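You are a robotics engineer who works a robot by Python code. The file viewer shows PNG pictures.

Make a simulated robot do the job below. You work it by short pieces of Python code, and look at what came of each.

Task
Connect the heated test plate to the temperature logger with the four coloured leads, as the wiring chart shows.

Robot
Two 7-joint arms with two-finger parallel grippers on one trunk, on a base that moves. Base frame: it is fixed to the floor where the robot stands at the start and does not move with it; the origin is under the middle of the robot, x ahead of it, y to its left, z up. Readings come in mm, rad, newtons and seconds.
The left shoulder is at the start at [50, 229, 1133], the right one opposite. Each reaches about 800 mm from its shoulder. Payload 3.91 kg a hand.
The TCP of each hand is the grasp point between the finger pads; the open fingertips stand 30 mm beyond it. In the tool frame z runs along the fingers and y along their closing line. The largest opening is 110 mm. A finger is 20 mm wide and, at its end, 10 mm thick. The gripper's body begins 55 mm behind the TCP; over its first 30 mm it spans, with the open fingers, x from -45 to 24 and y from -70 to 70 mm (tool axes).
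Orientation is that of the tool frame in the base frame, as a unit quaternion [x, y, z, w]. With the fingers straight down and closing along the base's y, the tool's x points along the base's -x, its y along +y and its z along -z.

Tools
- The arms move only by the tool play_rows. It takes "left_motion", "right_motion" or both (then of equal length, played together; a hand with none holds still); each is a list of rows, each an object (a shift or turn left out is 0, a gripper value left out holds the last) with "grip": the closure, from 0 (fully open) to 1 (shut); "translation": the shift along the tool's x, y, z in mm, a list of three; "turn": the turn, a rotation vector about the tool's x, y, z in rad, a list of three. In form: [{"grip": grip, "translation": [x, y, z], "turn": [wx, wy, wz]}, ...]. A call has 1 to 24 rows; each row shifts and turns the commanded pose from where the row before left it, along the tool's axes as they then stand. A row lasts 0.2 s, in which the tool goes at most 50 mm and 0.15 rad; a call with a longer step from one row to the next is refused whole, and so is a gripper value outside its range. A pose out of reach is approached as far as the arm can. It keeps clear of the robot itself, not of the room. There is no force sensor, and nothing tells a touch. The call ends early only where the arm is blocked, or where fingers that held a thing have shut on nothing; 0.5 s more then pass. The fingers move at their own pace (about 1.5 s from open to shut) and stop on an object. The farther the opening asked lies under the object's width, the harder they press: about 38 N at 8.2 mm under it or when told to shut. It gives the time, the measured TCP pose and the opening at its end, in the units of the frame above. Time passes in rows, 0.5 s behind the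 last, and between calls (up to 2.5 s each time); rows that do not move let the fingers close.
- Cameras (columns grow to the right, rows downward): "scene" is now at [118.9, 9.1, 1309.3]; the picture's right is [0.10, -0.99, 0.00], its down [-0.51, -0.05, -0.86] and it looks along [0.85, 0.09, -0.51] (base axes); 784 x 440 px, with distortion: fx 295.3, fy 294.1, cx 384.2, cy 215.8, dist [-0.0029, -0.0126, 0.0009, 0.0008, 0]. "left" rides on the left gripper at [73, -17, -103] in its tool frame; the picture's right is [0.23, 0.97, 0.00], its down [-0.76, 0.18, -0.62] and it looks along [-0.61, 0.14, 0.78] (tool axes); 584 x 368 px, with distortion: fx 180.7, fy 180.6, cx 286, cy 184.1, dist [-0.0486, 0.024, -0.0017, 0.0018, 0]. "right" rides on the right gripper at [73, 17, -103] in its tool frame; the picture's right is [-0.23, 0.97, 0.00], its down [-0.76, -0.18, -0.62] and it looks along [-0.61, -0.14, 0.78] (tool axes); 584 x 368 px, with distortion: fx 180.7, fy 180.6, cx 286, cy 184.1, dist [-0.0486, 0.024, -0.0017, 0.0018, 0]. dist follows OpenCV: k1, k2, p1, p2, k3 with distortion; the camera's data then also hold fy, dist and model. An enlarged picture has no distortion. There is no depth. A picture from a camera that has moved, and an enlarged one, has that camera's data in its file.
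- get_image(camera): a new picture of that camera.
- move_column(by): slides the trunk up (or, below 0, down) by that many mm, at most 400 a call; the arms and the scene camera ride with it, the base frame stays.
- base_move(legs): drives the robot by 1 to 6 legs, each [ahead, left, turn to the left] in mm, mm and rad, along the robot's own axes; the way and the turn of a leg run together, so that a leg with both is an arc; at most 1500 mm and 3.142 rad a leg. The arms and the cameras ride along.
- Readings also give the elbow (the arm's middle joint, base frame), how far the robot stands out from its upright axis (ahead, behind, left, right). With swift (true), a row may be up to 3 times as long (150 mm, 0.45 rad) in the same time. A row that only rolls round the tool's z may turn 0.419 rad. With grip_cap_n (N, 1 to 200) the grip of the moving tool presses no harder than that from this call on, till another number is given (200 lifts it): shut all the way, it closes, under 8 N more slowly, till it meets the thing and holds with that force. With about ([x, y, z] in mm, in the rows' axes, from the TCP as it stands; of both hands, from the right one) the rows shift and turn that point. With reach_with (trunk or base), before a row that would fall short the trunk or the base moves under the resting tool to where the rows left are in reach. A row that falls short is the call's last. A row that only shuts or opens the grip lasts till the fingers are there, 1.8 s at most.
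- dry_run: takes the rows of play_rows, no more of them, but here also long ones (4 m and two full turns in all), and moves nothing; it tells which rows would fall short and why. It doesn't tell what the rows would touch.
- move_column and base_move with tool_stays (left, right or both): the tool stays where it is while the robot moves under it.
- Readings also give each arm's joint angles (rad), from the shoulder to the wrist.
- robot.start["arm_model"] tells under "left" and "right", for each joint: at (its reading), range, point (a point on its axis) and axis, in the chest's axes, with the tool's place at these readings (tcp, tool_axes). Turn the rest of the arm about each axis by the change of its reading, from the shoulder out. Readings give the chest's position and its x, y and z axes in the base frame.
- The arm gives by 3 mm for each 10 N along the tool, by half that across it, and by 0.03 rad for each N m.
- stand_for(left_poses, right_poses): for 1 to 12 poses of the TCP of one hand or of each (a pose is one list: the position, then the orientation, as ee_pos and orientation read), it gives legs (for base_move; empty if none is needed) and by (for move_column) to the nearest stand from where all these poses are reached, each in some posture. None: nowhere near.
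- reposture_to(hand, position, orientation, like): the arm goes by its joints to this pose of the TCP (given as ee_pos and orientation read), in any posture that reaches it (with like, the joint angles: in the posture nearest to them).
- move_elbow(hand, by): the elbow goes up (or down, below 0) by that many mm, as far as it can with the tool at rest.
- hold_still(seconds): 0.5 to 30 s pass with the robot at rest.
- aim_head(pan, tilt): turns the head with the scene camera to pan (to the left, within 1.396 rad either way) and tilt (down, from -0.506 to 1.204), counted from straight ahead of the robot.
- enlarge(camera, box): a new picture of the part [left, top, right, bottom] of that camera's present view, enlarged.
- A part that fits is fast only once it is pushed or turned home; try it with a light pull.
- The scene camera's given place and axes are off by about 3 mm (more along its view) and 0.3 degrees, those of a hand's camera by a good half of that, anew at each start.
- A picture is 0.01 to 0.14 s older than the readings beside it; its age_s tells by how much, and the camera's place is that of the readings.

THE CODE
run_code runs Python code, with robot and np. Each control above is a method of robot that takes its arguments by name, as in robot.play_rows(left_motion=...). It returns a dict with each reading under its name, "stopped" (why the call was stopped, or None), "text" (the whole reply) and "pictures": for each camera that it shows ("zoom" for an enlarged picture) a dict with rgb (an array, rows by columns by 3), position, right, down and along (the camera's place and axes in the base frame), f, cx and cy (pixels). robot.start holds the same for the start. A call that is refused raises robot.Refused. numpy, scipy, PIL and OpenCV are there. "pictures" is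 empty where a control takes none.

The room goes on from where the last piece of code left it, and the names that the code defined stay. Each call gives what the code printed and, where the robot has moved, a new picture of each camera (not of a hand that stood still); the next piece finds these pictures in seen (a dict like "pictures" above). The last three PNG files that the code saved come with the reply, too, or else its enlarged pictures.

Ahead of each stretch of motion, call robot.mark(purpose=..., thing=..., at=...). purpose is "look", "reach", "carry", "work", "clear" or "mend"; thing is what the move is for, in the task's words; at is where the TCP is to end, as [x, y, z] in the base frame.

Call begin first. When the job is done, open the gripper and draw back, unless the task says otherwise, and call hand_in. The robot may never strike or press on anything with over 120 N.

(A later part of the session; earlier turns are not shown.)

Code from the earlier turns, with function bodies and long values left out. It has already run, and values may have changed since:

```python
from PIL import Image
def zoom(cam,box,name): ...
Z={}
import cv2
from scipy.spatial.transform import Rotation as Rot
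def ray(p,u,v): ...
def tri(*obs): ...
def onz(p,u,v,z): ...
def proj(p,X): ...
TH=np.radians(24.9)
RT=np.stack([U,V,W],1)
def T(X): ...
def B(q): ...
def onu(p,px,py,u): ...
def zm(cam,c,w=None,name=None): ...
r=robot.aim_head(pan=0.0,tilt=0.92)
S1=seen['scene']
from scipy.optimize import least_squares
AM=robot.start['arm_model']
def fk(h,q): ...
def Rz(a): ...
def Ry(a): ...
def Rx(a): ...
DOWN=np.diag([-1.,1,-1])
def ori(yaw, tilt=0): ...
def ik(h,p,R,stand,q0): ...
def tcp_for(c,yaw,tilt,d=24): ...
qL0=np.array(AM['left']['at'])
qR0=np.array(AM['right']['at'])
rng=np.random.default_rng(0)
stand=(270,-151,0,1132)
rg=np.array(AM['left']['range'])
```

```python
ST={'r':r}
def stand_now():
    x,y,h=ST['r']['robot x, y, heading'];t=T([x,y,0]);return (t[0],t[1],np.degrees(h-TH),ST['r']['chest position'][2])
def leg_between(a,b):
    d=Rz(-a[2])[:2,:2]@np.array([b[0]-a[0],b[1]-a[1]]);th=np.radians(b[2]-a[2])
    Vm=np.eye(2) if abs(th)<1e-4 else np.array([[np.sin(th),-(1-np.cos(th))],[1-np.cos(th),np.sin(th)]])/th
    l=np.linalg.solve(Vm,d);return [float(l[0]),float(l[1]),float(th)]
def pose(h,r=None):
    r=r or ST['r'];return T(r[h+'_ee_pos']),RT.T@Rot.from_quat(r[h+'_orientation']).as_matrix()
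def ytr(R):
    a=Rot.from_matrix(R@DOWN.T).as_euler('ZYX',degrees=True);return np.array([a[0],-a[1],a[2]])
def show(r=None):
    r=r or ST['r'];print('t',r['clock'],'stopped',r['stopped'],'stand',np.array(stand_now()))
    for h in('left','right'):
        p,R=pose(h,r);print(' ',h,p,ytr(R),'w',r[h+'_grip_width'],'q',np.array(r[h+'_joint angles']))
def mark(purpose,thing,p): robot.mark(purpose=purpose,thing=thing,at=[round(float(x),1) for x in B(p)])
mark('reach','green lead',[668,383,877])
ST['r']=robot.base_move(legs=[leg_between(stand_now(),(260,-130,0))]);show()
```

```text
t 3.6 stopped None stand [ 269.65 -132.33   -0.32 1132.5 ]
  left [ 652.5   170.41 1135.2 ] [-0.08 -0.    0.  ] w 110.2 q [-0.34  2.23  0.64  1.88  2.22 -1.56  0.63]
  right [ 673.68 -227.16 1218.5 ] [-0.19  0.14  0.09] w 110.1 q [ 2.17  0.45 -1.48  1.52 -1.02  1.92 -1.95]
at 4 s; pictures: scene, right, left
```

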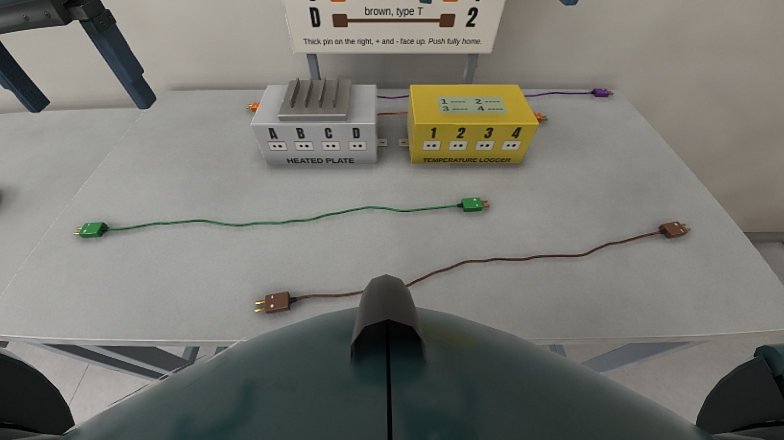

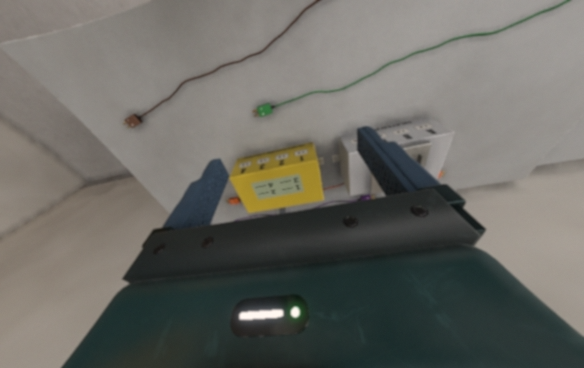

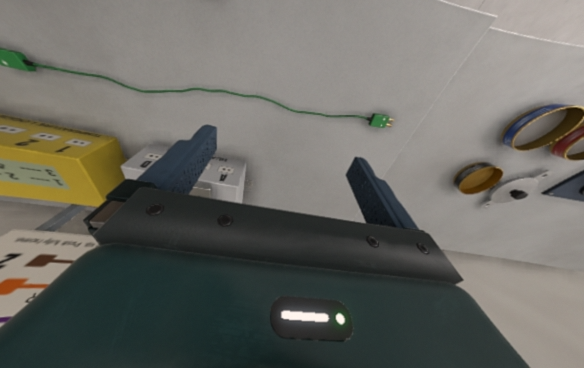

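```python
S2=seen['scene'];R2=seen['right'];L2=seen['left']
Z['r2_a']=zm('right',(275,200),name='z1.png');Z['r2_b']=zm('right',(360,190),name='z2.png');Z['l2_c']=zm('left',(65,215),name='z3.png')
```

```text
at 4 s; pictures: z1.png, z2.png, z3.png
```

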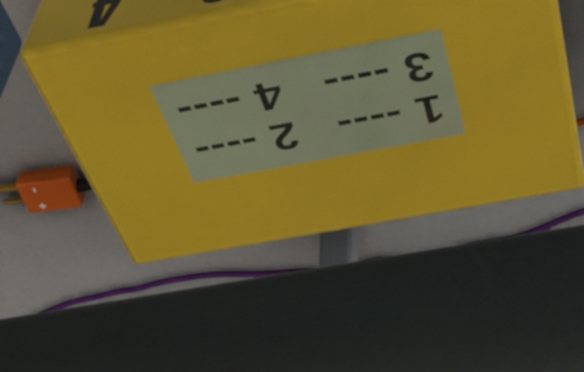

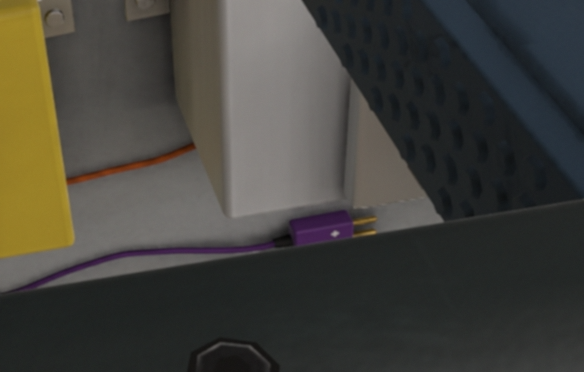

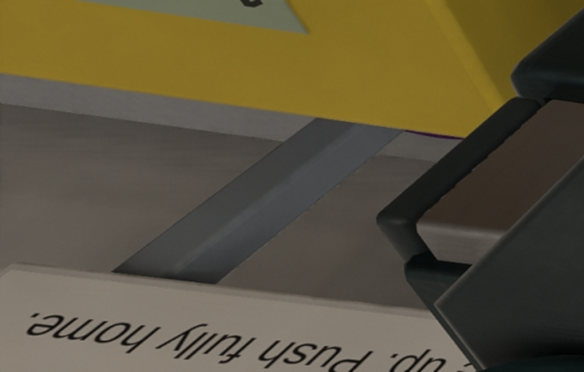

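```python
Z['plate6b']=zm('scene',(315,130),name='z1.png');Z['log6b']=zm('scene',(475,130),name='z2.png');Z['chartb']=zm('scene',(392,60),w=240,name='z3.png')
```

```text
at 4 s; pictures: z1.png, z2.png, z3.png
```

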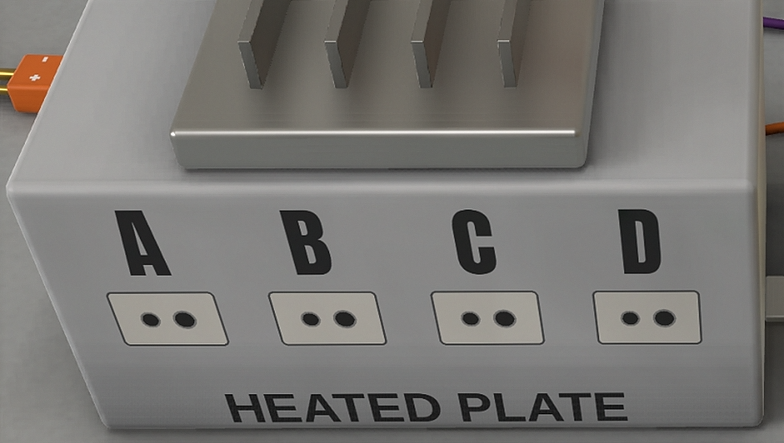

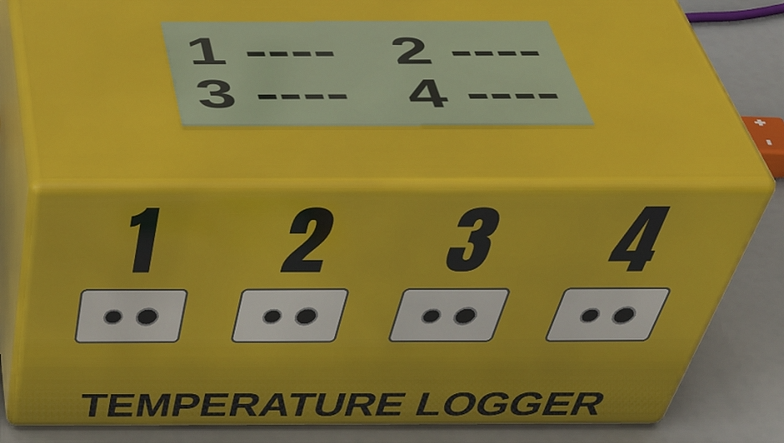

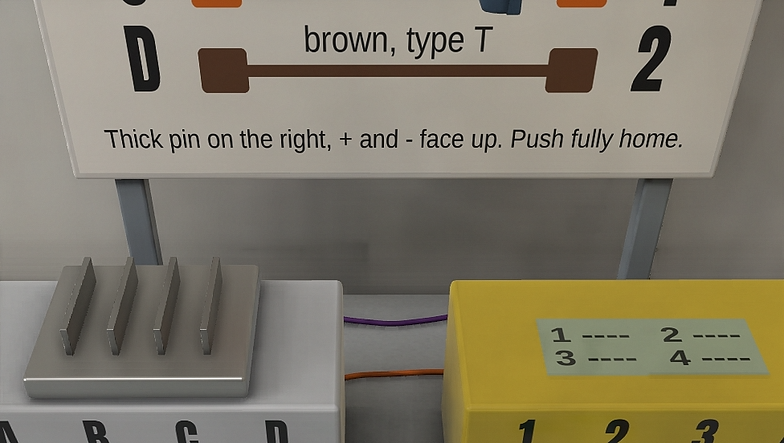

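```python
from scipy import ndimage as ndi
def blob(p,u,v,rad=12,dark=True):
    g=p['rgb'].astype(float)
    g=g.mean(2) if dark else -g.min(2)
    u0,v0=int(round(u)),int(round(v));R=int(rad*1.8)
    y0,x0=max(v0-R,0),max(u0-R,0)
    s=ndi.gaussian_filter(g[y0:v0+R+1,x0:u0+R+1],0.7)
    yy,xx=np.mgrid[:s.shape[0],:s.shape[1]]
    near=np.hypot(xx+x0-u,yy+y0-v)<rad*0.7
    i=np.argmin(np.where(near,s,1e9));lo=s.flat[i];hi=np.percentile(s,70)
    lab,_=ndi.label(s<lo+0.5*(hi-lo));m=lab==lab.flat[i]
    return float(xx[m].mean()+x0),float(yy[m].mean()+y0)
H={'plate6':dict(zip('ABCD',[((195,299),(223,295)),((323,278),(350,273)),((446,257),(472,253)),((565,238),(590,234))])),
'log6':dict(zip('1234',[((242,288),(265,285)),((346,271),(368,267)),((446,255),(468,251)),((543,239),(564,235))])),
'plate6b':dict(zip('ABCD',[((150,319),(184,319)),((310,319),(344,319)),((470,318),(504,318)),((630,318),(664,318))])),
'log6b':dict(zip('1234',[((113,317),(147,317)),((272,316),(306,316)),((431,316),(465,316)),((590,315),(624,315))]))}
HO={}
for k in H:
    for s,ab in H[k].items():
        for j in (0,1): HO.setdefault((s,j),[]).append((Z[k],*blob(Z[k],*ab[j],rad=9)))
for k,o in HO.items():
    X,e=tri(*o);print(k,T(X),e)
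print('chart BR',T(tri((Z['chart'],660,379),(Z['chartb'],714,177),(Z['l2_c'],12,264))[0]))
print('chart BL',T(tri((Z['chart'],213,428),(Z['chartb'],76,178),(Z['r_c'],291,87))[0]))
print('dot',T(tri((Z['chart'],635,362),(Z['chartb'],681,147),(Z['l2_c'],33,315))[0]))
print('pL',T(onz(Z['r2_b'],335,233,859)),T(onz(Z['r2_b'],280,242,852)),T(onz(Z['r2_b'],120,254,848)),T(onz(Z['r2_b'],10,291,848)),T(onz(Z['r2_a'],300,270,848)),T(onz(Z['r2_a'],200,274,848)),T(onz(Z['r2_a'],50,308,848)))
print('or',T(onz(Z['r2_b'],190,149,848)),T(onz(Z['r2_b'],70,181,848)),T(onz(Z['r2_a'],52,194,859)))
Z['r2_log']=zm('right',(275,160),name='z1.png');Z['r2_pl']=zm('right',(405,135),name='z2.png');Z['l2_log']=zm('left',(50,135),name='z3.png')
```

```text
('A', 0) [838.22  84.76 895.11] [0.08, 0.08]
('A', 1) [838.46  73.46 894.98] [0.05, 0.05]
('B', 0) [839.4   32.01 894.45] [0.08, 0.08]
('B', 1) [839.77  20.71 894.22] [0.11, 0.11]
('C', 0) [840.79 -20.83 893.61] [0.26, 0.26]
('C', 1) [841.13 -32.15 893.39] [0.34, 0.34]
('D', 0) [841.72 -73.95 893.08] [0.48, 0.48]
('D', 1) [842.16 -85.31 892.78] [0.5, 0.5]
('1', 0) [ 842.39 -221.17  893.03] [1.18, 1.18]
('1', 1) [ 842.33 -232.48  893.12] [1.16, 1.16]
('2', 0) [ 841.59 -273.97  893.7 ] [1.41, 1.41]
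('2', 1) [ 841.23 -285.17  893.93] [1.4, 1.4]
('3', 0) [ 839.55 -326.12  895.19] [1.56, 1.56]
('3', 1) [ 838.86 -337.06  895.66] [1.58, 1.58]
('4', 0) [ 837.81 -377.87  896.57] [1.71, 1.71]
('4', 1) [ 837.26 -388.81  896.95] [1.73, 1.73]
chart BR [1046.03 -366.76  981.38]
chart BL [1059.98   66.56  975.51]
dot [1043.52 -338.9  1001.9 ]
pL [1088.26  -30.25  859.  ] [1095.66  -59.73  852.  ] [1087.48 -154.72  848.  ] [1104.33 -225.55  848.  ] [1105.31 -369.37  848.  ] [1093.91 -433.9   848.  ] [1102.8  -542.82  848.  ]
or [1012.78 -109.52  848.  ] [1020.94 -178.63  848.  ] [ 994.71 -491.99  859.  ]
at 4 s; pictures: z1.png, z2.png, z3.png
```

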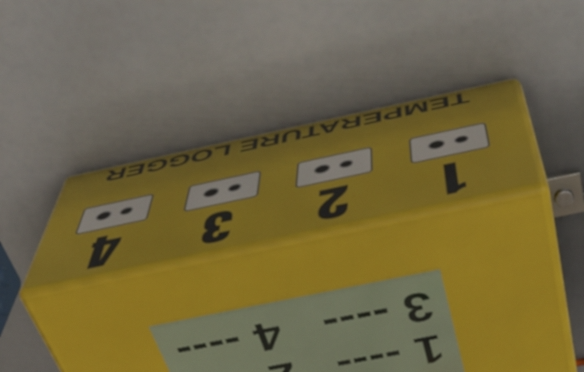

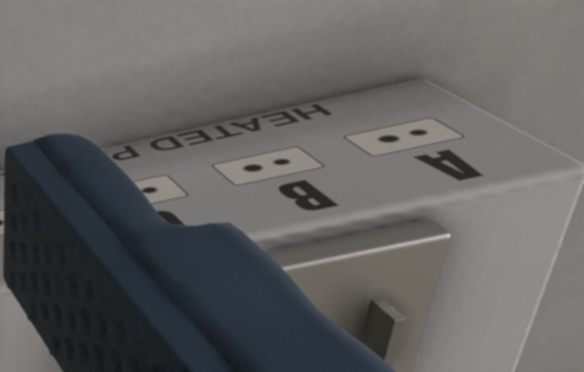

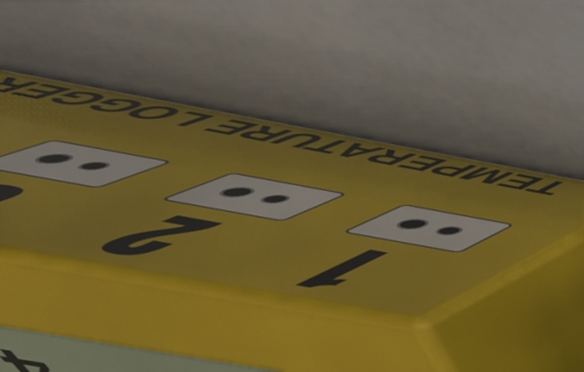

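```python
def montage(ims,name,cols=2):
    ims=[i['rgb'] if isinstance(i,dict) else i for i in ims]
    h=max(i.shape[0] for i in ims);w=max(i.shape[1] for i in ims);rows=-(-len(ims)//cols)
    M=np.zeros((h*rows,w*cols,3),np.uint8)
    for k,i in enumerate(ims): M[h*(k//cols):h*(k//cols)+i.shape[0],w*(k%cols):w*(k%cols)+i.shape[1]]=i
    Image.fromarray(M).save(name)
def look(cam,pt,w=None,name=None):
    p=robot.get_image(camera=cam)['pictures'][cam]
    return zm(cam,proj(p,B(pt)),w=w,name=name)
Z['gL2s']=look('scene',(668,388,852));Z['gR2s']=look('scene',(720,-292,852))
Z['gL2l']=look('left',(668,388,852));Z['gR2r']=look('right',(720,-292,852))
Z['gR2l']=look('left',(720,-292,852))
montage([Z['gL2s'],Z['gR2s']],'z1.png',1);montage([Z['gL2l'],Z['gR2r']],'z2.png',1);montage([Z['gR2l']],'z3.png',1)
```

```text
at 4 s; pictures: z1.png, z2.png, z3.png
```

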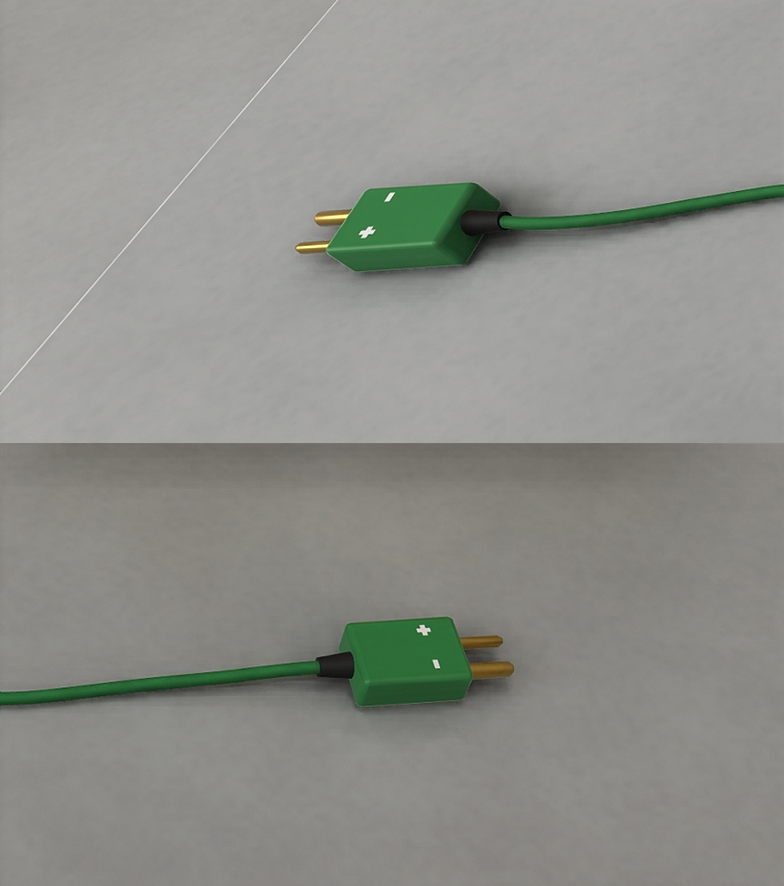

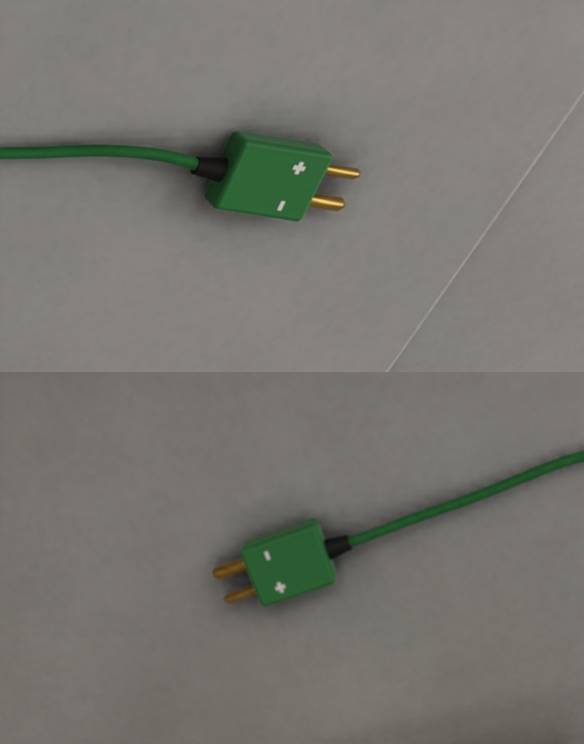

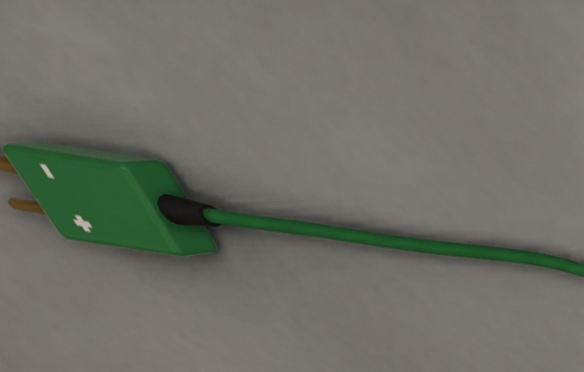

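```python
OBS=[]
def add(cam,p,name,u,v,rad=None,dark=True):
    if rad: u,v=blob(p,u,v,rad=rad,dark=dark)
    OBS.append((cam,{k:p[k] for k in('position','right','down','along','f','cx','cy')},name,u,v))
for (s,j),o in HO.items():
    for p,u,v in o: add('scene',p,(s,j),u,v)
for k,cam,d in [('r2_log','right',{'1':((461,139),(437,144)),'2':((346,164),(322,169)),'3':((235,187),(211,192)),'4':((126,211),(103,216))}),
 ('r2_pl','right',{'A':((418,132),(387,138)),'B':((282,161),(252,168))}),('r_p','right',{'A':((308,117),(287,124)),'B':((216,155),(197,162))}),
 ('l2_log','left',{'1':((449,230),(412,224)),'2':((275,199),(236,192)),'3':((94,166),(53,158))})]:
    for s,ab in d.items():
        for j in(0,1): add(cam,Z[k],(s,j),*ab[j],rad=10 if cam=='left' else 6)
for k,cam,n,a,b in [('gL','scene','gL',(324,220),(348,177)),('l_g','left','gL',(286,171),(280,212)),('bL','scene','bL',(348,224),(333,180)),('l_b','left','bL',(263,181),(289,228)),
 ('gL2s','scene','gL',(367,232),(389,197)),('gR2s','scene','gR',(423,187),(436,221)),('gL2l','left','gL',(299,168),(281,206)),('gR2r','right','gR',(280,215),(267,184)),('gR2l','left','gR',(83,223),(47,171))]:
    add(cam,Z[k],n+'+',*a,rad=12,dark=False);add(cam,Z[k],n+'-',*b,rad=12,dark=False)
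CAM={c:np.zeros(6) for c in('scene','left','right')}
def camRt(p,e):
    R=RT.T@np.stack([p['right'],p['down'],p['along']],1);u_,_,vt=np.linalg.svd(R);R=u_@vt
    return R@Rot.from_rotvec(e[3:]).as_matrix(),T(p['position'])+R@e[:3]
G=np.array([838,0,838,-303,0,895,52.7,11.3,859.])
def hole(s,j,G_=None):
    g=G if G_ is None else G_
    i='ABCD1234'.index(s);u,v=(g[0],g[1]) if i<4 else (g[2],g[3])
    d=(1.5-i%4)*g[6]+(0.5-j)*g[7]
    return np.array([u-d*np.sin(g[4]),v+d*np.cos(g[4]),g[5]])
PT={}
def BA(verbose=True):
    global G
    names=sorted({o[2] for o in OBS if isinstance(o[2],str)})
    views=sorted({(o[0],tuple(o[1]['position'])) for o in OBS})
    x0=np.r_[G,np.concatenate([CAM[c] for c in CAM]),np.zeros(6*len(views))]
    n0=len(x0)
    for n in names:
        o=[o for o in OBS if o[2]==n][0];x0=np.r_[x0,T(onz(o[1],o[3],o[4],859))[:2]]
    vp={}
    for o in OBS: vp[(o[0],tuple(o[1]['position']))]=o[1]
    def f(x):
        g=x[:9];ce={c:x[9+6*i:15+6*i] for i,c in enumerate(CAM)};res=[]
        P={v:camRt(vp[v],ce[v[0]]+x[27+6*i:33+6*i]) for i,v in enumerate(views)}
        for c,p,n,u,v in OBS:
            X=np.r_[x[n0+2*names.index(n):n0+2*names.index(n)+2],g[8]] if isinstance(n,str) else hole(*n,g)
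            R,t=P[(c,tuple(p['position']))];q=R.T@(X-t)
            res+= [(p['cx']+p['f']*q[0]/q[2]-u)/.4,(p['cy']+p['f']*q[1]/q[2]-v)/.4]
        for c in ce:
            k=1 if c=='scene' else .6
            res+=list(ce[c]/(k*np.array([2,2,3,.004,.004,.004])))
        res+=list((x[27:n0].reshape(-1,6)/[.5,.5,.5,.0015,.0015,.0015]).ravel())
        return np.array(res)
    s=least_squares(f,x0,x_scale='jac',loss='soft_l1',f_scale=3);x=s.x;G=x[:9]
    sd=np.sqrt(np.diag(np.linalg.inv(s.jac.T@s.jac)))
    for i,c in enumerate(CAM): CAM[c]=x[9+6*i:15+6*i]
    for i,n in enumerate(names): PT[n]=np.r_[x[n0+2*i:n0+2*i+2],G[8]]
    global VE;VE={v:x[27+6*i:33+6*i] for i,v in enumerate(views)}
    print('rms px',.4*np.sqrt(np.mean(s.fun[:2*len(OBS)]**2)),'max',.4*np.abs(s.fun[:2*len(OBS)]).max());print('G',G,'yaw',np.degrees(G[4]),'sd',sd[:9])
    k=np.array([1,1,1,57.3,57.3,57.3])
    for i,c in enumerate(CAM): print(c,CAM[c]*k,sd[9+6*i:15+6*i]*k)
    if verbose:
        for v in views: print(v[0],np.array(v[1]),VE[v]*k)
BA();print(PT)
```

```text
rms px 0.08235900254811564 max 0.27685362028699956
G [ 832.93   -3.93  833.95 -303.76    0.    902.15   51.96   11.1   865.48] yaw 0.19124737082494184 sd [1.37 0.95 1.5  1.3  0.   1.34 0.13 0.05 1.34]
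scene [-1.14 -1.7   3.39  0.11  0.17  0.04] [1.09 1.12 1.21 0.11 0.09 0.08]
left [ 0.05  0.42  0.38 -0.03 -0.08  0.  ] [0.81 0.9  1.11 0.11 0.08 0.08]
right [-0.07  0.58  0.15 -0.08 -0.04  0.09] [1.   1.04 1.15 0.11 0.08 0.08]
left [ 311.7  286.5 1236.5] [-0.4   0.44 -0.14 -0.08 -0.06  0.  ]
left [ 463.1  383.7 1237.7] [ 0.41 -0.36  0.17  0.07  0.03  0.  ]
right [ 332.4  -78.7 1322. ] [ 0.    0.11  0.01 -0.03 -0.    0.02]
right [ 633.9   61.1 1321.4] [-0.02 -0.01  0.01  0.   -0.01  0.01]
scene [ 118.9    9.1 1309.3] [ 0.17 -0.01 -0.25  0.02  0.02  0.02]
scene [ 393.5   36.3 1277.6] [-0.24 -0.09  0.34 -0.01  0.   -0.02]
{'bL+': array([528.26,  26.56, 865.48]), 'bL-': array([541.41,  29.27, 865.48]), 'gL+': array([658.29, 378.68, 865.48]), 'gL-': array([671.66, 379.93, 865.48]), 'gR+': array([ 726.32, -299.17,  865.48]), 'gR-': array([ 712.93, -300.44,  865.48])}
at 4 s; pictures: none, as the robot has not moved
```

```python
from scipy.interpolate import PchipInterpolator
def cray(cam,p,u,v):
    R,t=camRt(p,CAM[cam]);d=R@np.array([(u-p['cx'])/p['f'],(v-p['cy'])/p['f'],1]);return t,d/np.linalg.norm(d)
def cz(cam,p,u,v,z):
    o,d=cray(cam,p,u,v);return o+d*(z-o[2])/d[2]
def cproj(cam,p,X):
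    R,t=camRt(p,CAM[cam]);q=(np.array(X,float)-t)@R;return np.stack([p['cx']+p['f']*q[...,0]/q[...,2],p['cy']+p['f']*q[...,1]/q[...,2]],-1)
def R_ytr(a): return Rz(a[0])@Ry(-a[1])@Rx(a[2])@DOWN
def path(h,wps,n,ts=None,start=None,ease=0.6):
    P=[start or pose(h)]+list(wps)
    X=np.array([np.r_[p,ytr(R)] for p,R in P])
    if ts is None:
        d=np.linalg.norm(np.diff(X,axis=0)*[1,1,1,2,2,2],axis=1)+1e-6;ts=np.r_[0,np.cumsum(d)]/d.sum()
    s=np.arange(n+1)/n;s=(1-ease)*s+ease*(1-np.cos(np.pi*s))/2
    Y=PchipInterpolator(ts,X)(s)
    return [(y[:3],R_ytr(y[3:])) for y in Y]
def to_rows(P,grip=None):
    out=[]
    for i,((p0,R0_),(p1,R1_)) in enumerate(zip(P[:-1],P[1:])):
        d={'translation':[float(x) for x in R0_.T@(p1-p0)],'turn':[float(x) for x in Rot.from_matrix(R0_.T@R1_).as_rotvec()]}
        if grip is not None: d['grip']=float(grip)
        out.append(d)
    return out
def mx(rows): return round(max(np.linalg.norm(r['translation']) for r in rows),1),round(max(np.linalg.norm(r['turn']) for r in rows),3)
def gw(w): return 1-w/110
def play(L=None,R=None,**k):
    a={}
    if L: a['left_motion']=L
    if R: a['right_motion']=R
    ST['r']=robot.play_rows(**a,**k);show();return ST['r']['stopped']
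def plug_from_marks(a,b):
    d=b-a;yaw=np.degrees(np.arctan2(d[0],-d[1]));c=(a+b)/2-Rz(yaw)@[9.5,0,6.5];return c,yaw
TILT=12
def grasp_pose(c,yaw,tilt=TILT,up=0,back=3):
    p,R=tcp_for(np.array(c)-Rz(yaw)@[back,0,0],yaw,tilt,d=26.5);return p+[0,0,up],R
cL,yL=plug_from_marks(PT['gL+'],PT['gL-']);cR,yR=plug_from_marks(PT['gR+'],PT['gR-']);print(cL,yL,cR,yR)
wl=[pose('left'),grasp_pose(cL,yL,up=60),grasp_pose(cL,yL),grasp_pose((790,74,905),0),grasp_pose((720,40,980),50),grasp_pose((535,20,859),100),grasp_pose((700,-50,905),50),grasp_pose((815,-82,902),0)]
print(robot.dry_run(left_motion=to_rows(wl))['text'])
wr=[pose('right'),grasp_pose(cR,yR,up=60),grasp_pose(cR,yR),grasp_pose((790,-330,905),0),grasp_pose((660,-630,859),-80),grasp_pose((815,-278,902),0)]
print(robot.dry_run(right_motion=to_rows(wr))['text'])
```

```text
[665.86 369.85 858.98] 95.33720629833093 [ 718.72 -290.35  858.98] -84.57416211206932
left hand would fall short: row 5, 6, 7 (row 5: joint 1, 2, 7 at its end (1 is at the shoulder); short by 73.0 mm and 0.279 rad; another posture of the arm reaches the last pose; with reach_with the robot looks for a place from which the rows are in reach)
every row is in reach
at 4 s; pictures: scene
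```

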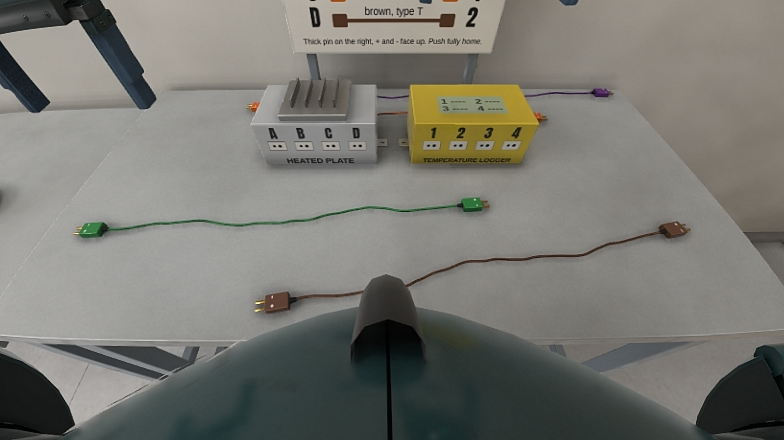

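```python
stand=stand_now()
def world(h,q,stand):
    p,R,P=fk(h,q);o=np.array([stand[0],stand[1],stand[3]]);M=Rz(stand[2]);return o+M@p,M@R,o+P@M.T
pH,RH=grasp_pose(cL,yL,up=85)
for seed in ([1.7,1.35,-1.8,1.66,1.6,-1.3,1.85],[1.7,1.35,-1.8,1.66,-1.55,1.3,-1.3]):
    q,e=ik('left',pH,RH,stand,np.array(seed));print('hover',q,e)
    for s in np.linspace(0,1,9):
        p,R,P=world('left',qL0+(q-qL0)*s,stand);print('  ',p,R[:,2],'elbow',P[3],'wrist',P[5])
    qq=q
    for w in wl[2:]:
        qq,e=ik('left',*w,stand,qq);print('   ->',qq,round(e,1),world('left',qq,stand)[2][3])
```

```text
hover [ 1.81  1.44 -1.76  1.77  1.42 -1.7   1.98] 0.002212943373818195
   [ 655.44  168.92 1134.1 ] [ 0.  0. -1.] elbow [ 403.95  333.42 1315.3 ] wrist [ 655.44  168.82 1324.1 ]
   [ 643.4   251.37 1137.46] [ 0.06  0.04 -1.  ] elbow [ 353.3   354.99 1301.54] wrist [ 631.73  244.33 1326.97]
   [ 622.4   316.85 1122.57] [ 0.09  0.04 -1.  ] elbow [ 314.65  373.36 1273.  ] wrist [ 605.92  309.52 1311.71]
   [ 604.53  360.13 1091.09] [ 0.09  0.01 -1.  ] elbow [ 292.12  387.96 1235.71] wrist [ 587.9   357.34 1280.34]
   [ 597.84  380.89 1051.01] [ 0.07 -0.02 -1.  ] elbow [ 287.18  398.42 1196.78] wrist [ 584.32  383.89 1240.51]
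   [ 604.38  383.33 1012.3 ] [ 0.04 -0.03 -1.  ] elbow [ 298.4   404.67 1163.28] wrist [ 596.17  388.93 1202.04]
   [621.31 374.98 983.11] [ 0.01 -0.   -1.  ] elbow [ 321.77  406.9  1141.06] wrist [ 619.14  375.83 1173.09]
   [643.68 364.85 968.24] [-0.01  0.07 -1.  ] elbow [ 351.41  405.52 1133.85] wrist [ 646.13  350.87 1157.71]
   [666.65 361.37 969.9 ] [-0.02  0.21 -0.98] elbow [ 380.55  401.07 1142.82] wrist [ 670.41  322.13 1155.77]
   -> [ 1.66  1.43 -1.87  1.76  1.35 -1.46  2.03] 0.0 [ 386.61  400.   1132.49]
   -> [ 1.68  0.8  -1.76  1.75  1.45 -1.33  0.98] 0.0 [ 551.42  303.64 1152.81]
   -> [ 1.87  0.69 -1.74  1.91  1.61 -1.62  2.08] 0.0 [ 564.    276.33 1203.42]
   -> [ 2.66 -0.34 -2.54  2.41  2.57 -0.38  2.97] 45.0 [ 467.99  -18.26 1380.95]
   -> [ 2.35 -0.01 -2.54  1.87  2.18 -0.78  2.11] 0.0 [ 552.69   79.38 1338.64]
   -> [ 2.08  0.1  -2.4   1.46  2.07 -0.86  1.05] 0.0 [ 599.08  112.43 1269.87]
hover [ 1.81  1.44 -1.76  1.77 -1.72  1.7  -1.16] 0.002225892273654483
   [ 655.44  168.92 1134.1 ] [ 0.  0. -1.] elbow [ 403.95  333.42 1315.3 ] wrist [ 655.44  168.82 1324.1 ]
   [ 740.11  277.83 1174.56] [ 0.57  0.18 -0.8 ] elbow [ 353.31  354.98 1301.54] wrist [ 631.73  244.31 1326.98]
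   [ 773.75  362.58 1240.2 ] [ 0.88  0.28 -0.38] elbow [ 314.66  373.36 1273.01] wrist [ 605.93  309.48 1311.73]
   [ 775.77  385.74 1280.47] [0.99 0.15 0.  ] elbow [ 292.13  387.95 1235.73] wrist [ 587.91  357.29 1280.37]
   [ 769.54  349.54 1265.39] [ 0.97 -0.18  0.13] elbow [ 287.18  398.41 1196.81] wrist [ 584.32  383.84 1240.56]
   [ 756.74  287.89 1191.5 ] [ 0.85 -0.53 -0.06] elbow [ 298.39  404.67 1163.31] wrist [ 596.16  388.88 1202.09]
   [ 730.28  251.03 1082.72] [ 0.59 -0.66 -0.48] elbow [ 321.75  406.9  1141.07] wrist [ 619.1   375.78 1173.13]
   [695.79 278.17 989.36] [ 0.26 -0.38 -0.89] elbow [ 351.37  405.52 1133.85] wrist [ 646.08  350.83 1157.73]
   [666.65 361.37 969.9 ] [-0.02  0.21 -0.98] elbow [ 380.52  401.08 1142.8 ] wrist [ 670.37  322.1  1155.76]
   -> [ 1.66  1.43 -1.87  1.76 -1.79  1.46 -1.11] 0.0 [ 386.57  400.01 1132.47]
   -> [ 1.68  0.8  -1.76  1.75 -1.69  1.33 -2.16] 0.0 [ 551.4   303.67 1152.75]
   -> [ 1.87  0.69 -1.74  1.91 -1.53  1.62 -1.06] 0.0 [ 564.    276.37 1203.34]
   -> [ 1.6   0.64 -1.86  2.39 -1.68  1.56  0.37] 0.0 [ 582.49  263.94 1135.08]
   -> [ 1.71  0.42 -1.77  1.87 -1.65  1.54 -0.81] 0.0 [ 610.3   203.63 1167.93]
   -> [ 1.66  0.33 -1.75  1.46 -1.67  1.34 -1.98] 0.0 [ 620.08  177.07 1154.7 ]
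at 4 s; pictures: none, as the robot has not moved
```

```python
def quat(R): return [float(x) for x in Rot.from_matrix(RT@R).as_quat()]
mark('reach','green lead, plate-end plug',pH)
ST['r']=robot.reposture_to(hand='left',position=[float(x) for x in B(pH)],orientation=quat(RH),like=[float(x) for x in q]);show()
g=grasp_pose(cR,yR,up=50)
rr=to_rows(path('right',[g],13),gw(56));print(mx(rr))
mark('reach','green lead, logger-end plug',g[0])
play(R=rr)
Z['gL3']=look('left',cL,name='z1.png');Z['gR3']=look('right',cR,w=130,name='z2.png')
```

```text
t 9.1 stopped None stand [ 270.14 -132.45   -0.26 1132.7 ]
  left [666.71 362.05 969.8 ] [95.16 12.03  0.05] w 110.2 q [ 1.72  1.44 -1.66  1.76 -1.74  1.71 -1.17]
  right [ 673.95 -227.29 1218.8 ] [-0.19  0.14  0.09] w 110.1 q [ 2.18  0.46 -1.5   1.52 -1.02  1.91 -1.96]
(np.float64(30.1), np.float64(0.153))
Traceback (most recent call last):
  File "code20", line 8, in <module>
    play(R=rr)
    ~~~~^^^^^^
  File "code18", line 31, in play
    ST['r']=robot.play_rows(**a,**k);show();return ST['r']['stopped']
            ~~~~~~~~~~~~~~~^^^^^^^^^
Refused: row 7 steps farther than a row can; nothing moved
at 9 s; pictures: scene, left
```

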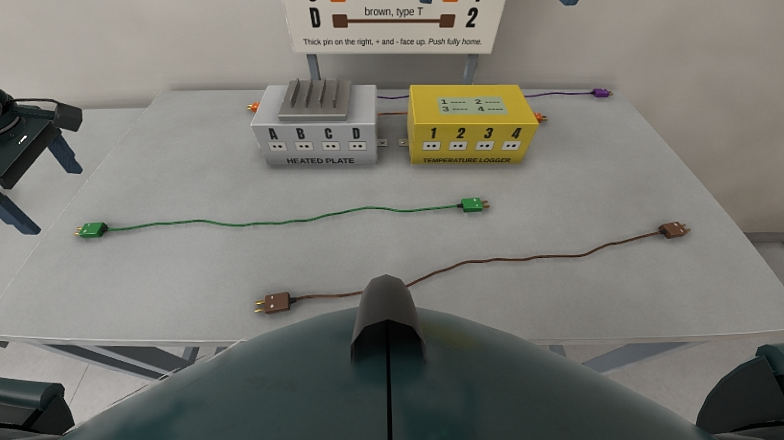

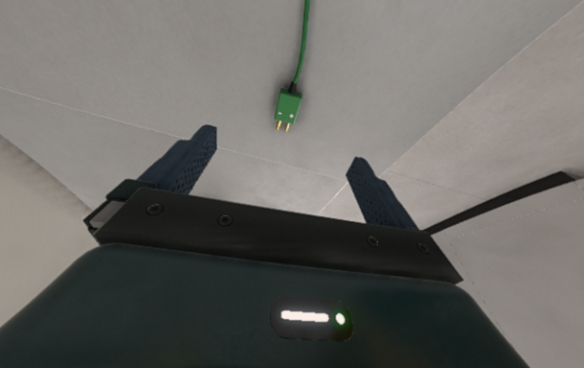

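```python
def addmarks(cam,z,n,rad=16):
    for s in '+-':
        u,v=cproj(cam,z,PT[n+s]);add(cam,z,n+s,u,v,rad=rad,dark=False);print(n+s,np.array(OBS[-1][3:])-[u,v])
Z['gL3']=look('left',cL,name='z1.png');addmarks('left',Z['gL3'],'gL')
g=grasp_pose(cR,yR,up=25)
rr=to_rows(path('right',[grasp_pose(cR+[-5,5,0],yR+8,up=90),g],17),gw(52));ll=to_rows(path('left',[grasp_pose(cL,yL,up=25)],17),gw(52));print(mx(rr))
mark('reach','green lead, both plugs',g[0])
play(L=ll,R=rr)
Z['gL4']=look('left',cL,w=120,name='z2.png');Z['gR4']=look('right',cR,w=120,name='z3.png')
```

```text
gL+ [13.4   8.26]
gL- [ 3.85 19.23]
(np.float64(25.1), np.float64(0.134))
t 12.9 stopped None stand [ 270.14 -132.45   -0.26 1132.7 ]
  left [666.55 361.46 910.6 ] [95.53 12.09 -0.09] w 51.5 q [ 1.6   1.43 -1.72  1.76 -1.78  1.54 -1.12]
  right [ 717.25 -283.88  907.5 ] [-84.72  12.15  -0.17] w 51.9 q [ 1.86  0.5  -2.06  1.78 -1.48  1.38 -0.45]
at 13 s; pictures: scene, right, left, z1.png, z2.png, z3.png
```

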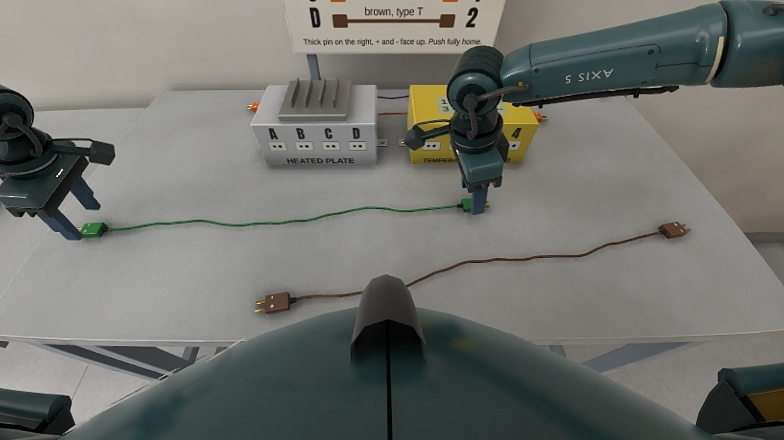

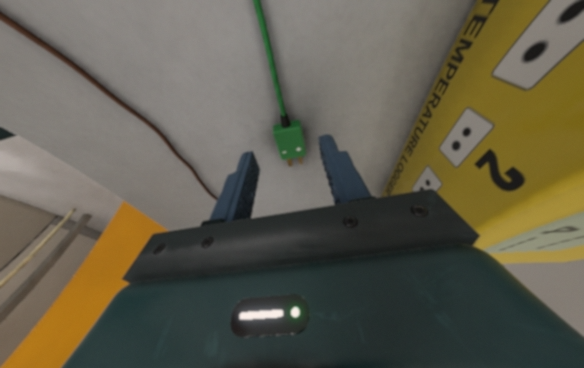

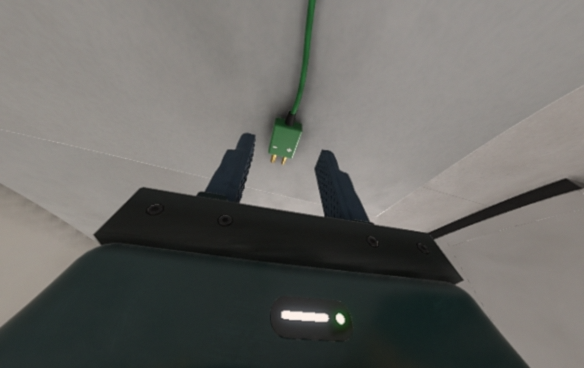

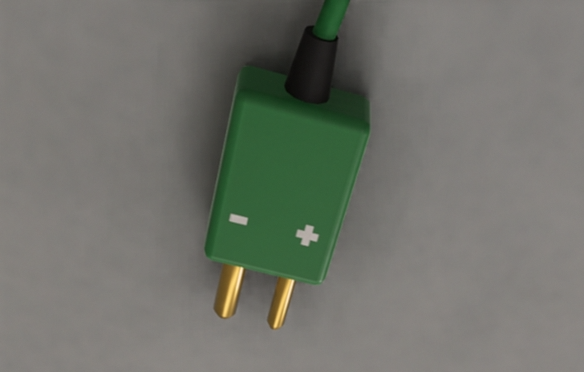

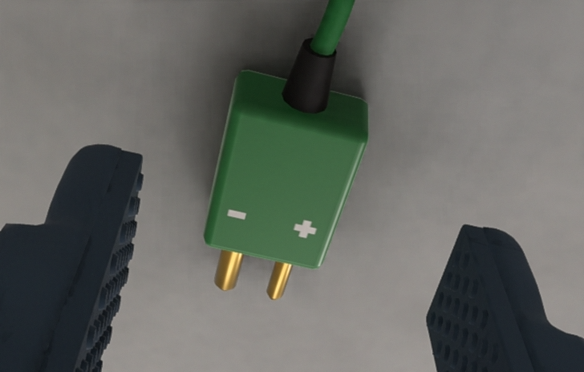

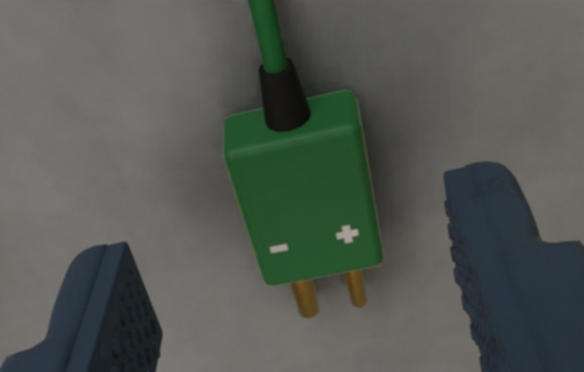

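```python
del OBS[-2:]
for k,cam,n,a,b in [('gL3','left','gL',(307,236),(238,219)),('gL4','left','gL',(305,229),(237,214)),('gR4','right','gR',(347,234),(279,248))]:
    add(cam,Z[k],n+'+',*a,rad=10,dark=False);add(cam,Z[k],n+'-',*b,rad=10,dark=False);print([o[3:] for o in OBS[-2:]],cproj(cam,Z[k],[PT[n+'+'],PT[n+'-']]))
Z['r4_2']=look('right',hole('2',0),w=130);Z['r4_1']=look('right',hole('1',0),w=130)
montage([Z['r4_2'],Z['r4_1']],'z1.png',1)
for k,s,rad in [('r4_2','2',20),('r4_1','1',30)]:
    for j in(0,1):
        u,v=cproj('right',Z[k],hole(s,j));print(u,v,blob(Z[k],u,v,rad))
```

```text
[(306.8897058823529, 234.96323529411765), (238.15942028985506, 218.92028985507247)] [[315.08 255.18]
 [247.21 239.47]]
[(304.6547085201794, 228.67713004484304), (236.359649122807, 214.01754385964912)] [[314.77 251.52]
 [247.47 237.4 ]]
[(346.9632653061224, 233.7265306122449), (278.56198347107437, 248.01652892561984)] [[339.92 236.34]
 [271.93 250.68]]
304.5603836069206 178.12713273622376 (318.3744120413923, 176.69896519285044)
258.9688224754932 239.33479666613107 (271.47478991596637, 237.99831932773108)
442.68550518479003 104.65709168798435 (466.66360468799496, 100.77415267659171)
343.10959975491926 238.33991376767096 (364.8451071221772, 234.59872611464968)
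at 13 s; pictures: z1.png
```

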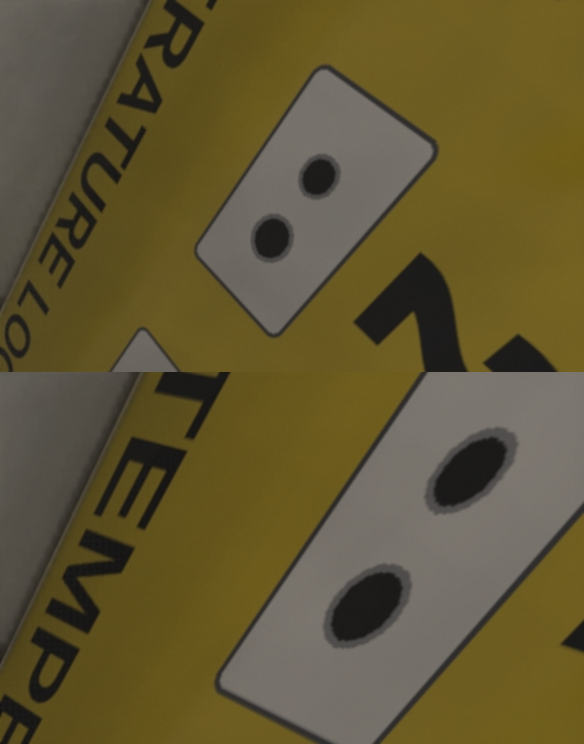

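```python
for k,s,rad,ab in [('r4_2','2',22,((319,176),(271,238))),('r4_1','1',40,((471,99),(367,234)))]:
    for j in(0,1): add('right',Z[k],(s,j),*ab[j],rad=rad);print(OBS[-1][3:])
BA();print(PT)
```

```text
(318.3796992481203, 176.71522556390977)
(271.4501661129568, 237.92109634551494)
(469.1226580796253, 99.38670960187353)
(366.0659371492705, 233.9969135802469)
rms px 0.0868351778443827 max 0.3051437485385122
G [ 834.92   -4.85  835.42 -304.63    0.    901.38   51.95   11.06  864.65] yaw 0.08378719646804357 sd [0.48 0.48 0.65 0.56 0.   1.06 0.06 0.03 1.03]
scene [-1.16 -2.31  5.32  0.11  0.21  0.09] [0.71 1.07 0.79 0.1  0.08 0.07]
left [-0.44  1.8   2.32 -0.06 -0.11  0.06] [0.47 0.79 0.78 0.09 0.07 0.07]
right [-0.17  0.18  1.69 -0.21 -0.03  0.13] [0.56 0.81 0.79 0.08 0.07 0.07]
left [ 311.7  286.5 1236.5] [-0.21  0.31 -0.09 -0.06 -0.03  0.01]
left [ 463.1  383.7 1237.7] [ 0.08 -0.68  0.17  0.09 -0.01  0.02]
left [ 513.1  537.5 1054.9] [-0.12 -0.06 -0.02  0.01 -0.01 -0.  ]
left [515.1 536.9 994.9] [ 0.17  0.74  0.1  -0.06  0.02 -0.  ]
right [ 332.4  -78.7 1322. ] [ 0.02  0.11  0.02 -0.03 -0.    0.03]
right [ 633.9   61.1 1321.4] [-0.19  0.08 -0.02 -0.   -0.07  0.06]
right [737.2 133.8 995. ] [ 0.14 -0.15  0.13 -0.04  0.06 -0.04]
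scene [ 118.9    9.1 1309.3] [-0.08  0.11 -0.06  0.01  0.02  0.01]
scene [ 393.5   36.3 1277.6] [ 0.01 -0.25  0.19  0.01  0.01  0.  ]
{'bL+': array([530.4 ,  25.94, 864.65]), 'bL-': array([543.55,  28.64, 864.65]), 'gL+': array([660.98, 378.15, 864.65]), 'gL-': array([674.34, 379.37, 864.65]), 'gR+': array([ 727.82, -299.87,  864.65]), 'gR-': array([ 714.43, -301.12,  864.65])}
at 13 s; pictures: none, as the robot has not moved
```

```python
from scipy.spatial import ConvexHull
HUE={'g':(50,85),'b':(0,14),'o':(3,15),'p':(125,155)}
def bodymask(p,col,seed):
    im=cv2.GaussianBlur(p['rgb'],(0,0),0.6);hsv=cv2.cvtColor(im,cv2.COLOR_RGB2HSV);lo,hi=HUE[col]
    ch=im.max(2).astype(int)-im.min(2);s=(int(seed[1]),int(seed[0]))
    m=(hsv[...,0]>=lo)&(hsv[...,0]<=hi)&(hsv[...,1]>0.45*hsv[...,1][s])&(ch>0.2*ch[s])
    lab,_=ndi.label(m);m=ndi.binary_fill_holes(lab==lab[s]);return m
sph=np.array([[np.cos(a)*np.cos(b),np.sin(a)*np.cos(b),np.sin(b)] for a in np.linspace(0,np.pi/2,5) for b in np.linspace(0,np.pi/2,5)])
SG=np.array([[a,b,c] for a in(-1,1) for b in(-1,1) for c in(-1,1)])
def rbox(D): return np.concatenate([s*(np.array(D[:3])/2-D[3]+D[3]*sph) for s in SG])
def hulld(P2,E):
    eq=ConvexHull(P2).equations;return (E@eq[:,:2].T+eq[:,2]).max(1)
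def cyl(x0,x1,y,r): return np.array([[x,y+r*np.cos(a),r*np.sin(a)] for x in(x0,x1) for a in np.linspace(0,2*np.pi,24,endpoint=False)])
def PR(a): return Rz(a[0])@Ry(-a[1])@Rx(a[2])
def vproj(cam,p,X):
    R,t=camRt(p,CAM[cam]+VE.get((cam,tuple(p['position'])),0));q=(np.array(X,float)-t)@R;return np.stack([p['cx']+p['f']*q[...,0]/q[...,2],p['cy']+p['f']*q[...,1]/q[...,2]],-1)
def contour(m):
    a=np.argwhere(m[:,1:]!=m[:,:-1])+[0,.5];b=np.argwhere(m[1:]!=m[:-1])+[.5,0];return np.r_[a,b][:,::-1]
D0=np.array([35,25.4,12.7,1.5,9.5])
VW=[('gL','scene','gL'),('l_g','left','gL'),('gL2s','scene','gL'),('gR2s','scene','gR'),('gL2l','left','gL'),('gR2r','right','gR'),('gL3','left','gL'),('gL4','left','gL'),('gR4','right','gR')]
def ppose(n,D):
    a,b=PT[n+'+'],PT[n+'-'];d=b-a;R=Rz(np.degrees(np.arctan2(d[0],-d[1])));return (a+b)/2-R@[D[4],0,D[2]/2],R
ED={}
for k,cam,n in VW:
    c,R=ppose(n,D0);pr=lambda X:vproj(cam,Z[k],X@R.T+c)
    E=contour(bodymask(Z[k],'g',pr(np.array([0,0,6.]))))
    keep=(np.abs(hulld(pr(rbox(D0)),E))<15)&(hulld(pr(cyl(-17,-60,0,6)),E)>0)&(hulld(pr(np.r_[cyl(17,35,5.5,3),cyl(17,35,-5.5,3)]),E)>0)
    ED[k]=E[keep]
def fD(D):
    out=[]
    for k,cam,n in VW:
        c,R=ppose(n,D);out.append(hulld(vproj(cam,Z[k],rbox(D)@R.T+c),ED[k]))
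    return np.concatenate(out)
s=least_squares(fD,D0,loss='soft_l1',f_scale=.5);DIM=s.x;print(DIM,np.std(s.fun))
def vtri(obs):
    return least_squares(lambda X:np.concatenate([vproj(c,Z[k],X)-px for k,c,px in obs]),[660,400,858]).x
c,R=ppose('gL',DIM)
for o in ([('gL','scene',(190,278)),('l_g','left',(374,140)),('gL2l','left',(359,174)),('gL2s','scene',(295,248))],[('gL','scene',(212,240)),('l_g','left',(368,174)),('gL2l','left',(345,205)),('gL2s','scene',(314,219))]):
    print(R.T@(vtri(o)-c))
PINL=15.
def overlay(cam,p,c,R,pf=vproj):
    im=p['rgb'].copy();pr=lambda X:pf(cam,p,X@R.T+c);x=DIM[0]/2
    for X in (rbox(DIM),np.r_[cyl(x,x+PINL-1.5,5.55,2),cyl(x,x+PINL,5.55,.9)],np.r_[cyl(x,x+PINL-1.5,-5.55,2.4),cyl(x,x+PINL,-5.55,1.1)]):
        q=pr(X);cv2.polylines(im,[np.int32(q[ConvexHull(q).vertices]*16)],True,(255,0,0),1,cv2.LINE_AA,4)
    return im
montage([overlay(cam,Z[k],*ppose(n,DIM)) for k,cam,n in VW[-4:]],'z1.png')
print(ppose('gL',DIM)[0],ppose('gR',DIM)[0])
```

```text
[34.27 24.86 14.21  3.15  5.79] 2.052640783143117
[32.3   5.66  0.42]
[32.21 -5.36  0.77]
[668.19 372.99 857.55] [ 720.59 -294.73  857.55]
at 13 s; pictures: z1.png
```

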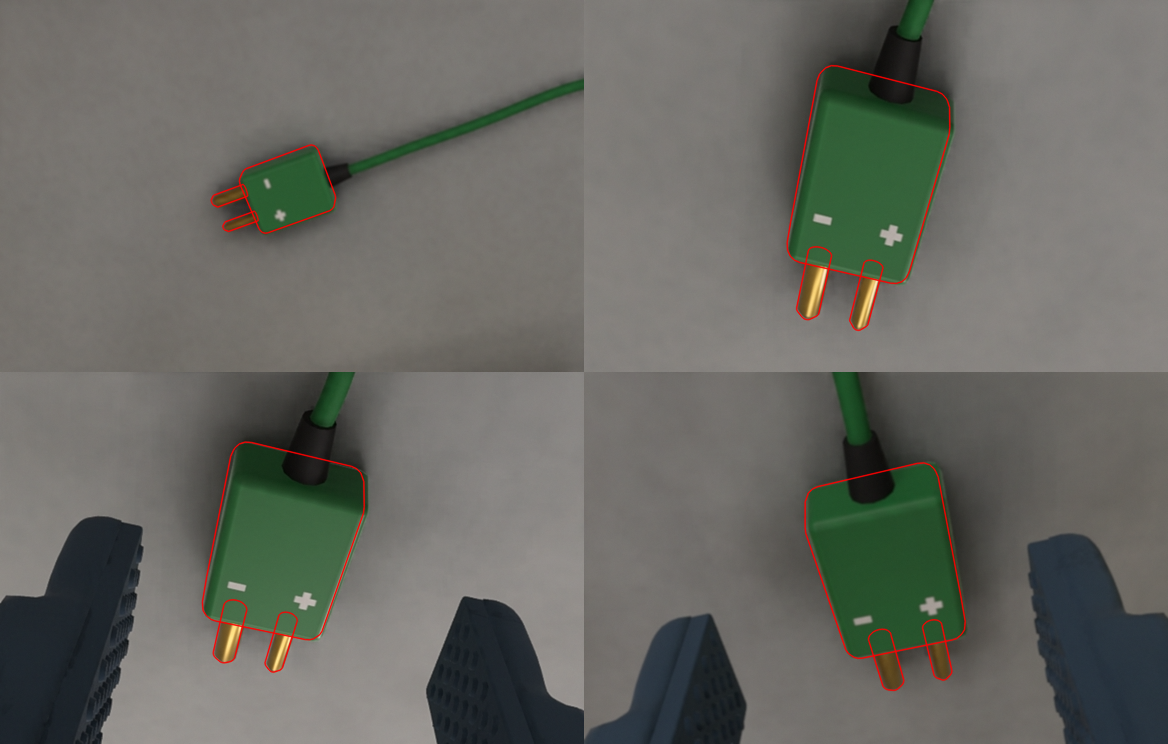

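```python
def mobs(k,n):
    return np.array([[o[3:] for o in OBS if o[2]==n+s and np.allclose(o[1]['position'],Z[k]['position']) and o[1]['cx']==Z[k]['cx']][0] for s in '+-'])
MO={k:mobs(k,n) for k,cam,n in VW}
def fD2(x):
    D=x[:4];MK=np.array([[x[4],x[5],D[2]/2],[x[6],x[7],D[2]/2]]);P={'gL':(np.r_[x[8:10],x[14]],Rz(x[10])),'gR':(np.r_[x[11:13],x[14]],Rz(x[13]))};out=[]
    for k,cam,n in VW:
        c,R=P[n];out.append(hulld(vproj(cam,Z[k],rbox(D)@R.T+c),ED[k]));out+=[(vproj(cam,Z[k],MK@R.T+c)-MO[k]).ravel()]*10
    return np.concatenate(out)
s=least_squares(fD2,[35,25,13,1.5,7,6.7,7,-6.7,668,373,95,720,-294,-85,858],loss='soft_l1',f_scale=.5);x=s.x;print(x,np.std(s.fun),np.median(np.abs(s.fun)))
DIM=x[:4];MK=np.array([[x[4],x[5],DIM[2]/2],[x[6],x[7],DIM[2]/2]]);PP={'gL':(np.r_[x[8:10],x[14]],Rz(x[10])),'gR':(np.r_[x[11:13],x[14]],Rz(x[13]))}
c,R=PP['gL']
for o in ([('gL','scene',(190,278)),('l_g','left',(374,140)),('gL2l','left',(359,174)),('gL2s','scene',(295,248))],[('gL','scene',(212,240)),('l_g','left',(368,174)),('gL2l','left',(345,205)),('gL2s','scene',(314,219))]):
    print(R.T@(vtri(o)-c))
ims=[]
for k,cam,n in VW:
    im=overlay(cam,Z[k],*PP[n])
    for e in ED[k]: im[int(e[1]),int(e[0])]=(0,255,255)
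    ims.append(im)
montage(ims[-4:],'z1.png');montage(ims[:4],'z2.png')
```

```text
[  33.77   24.65   12.97    2.1     6.04    6.26    6.23   -7.18  667.67  372.78   94.45  721.04 -294.44  -85.4   857.87] 0.6494953916763885 0.2876587522167
[32.39  5.57  0.09]
[32.45 -5.45  0.44]
at 13 s; pictures: z1.png, z2.png
```

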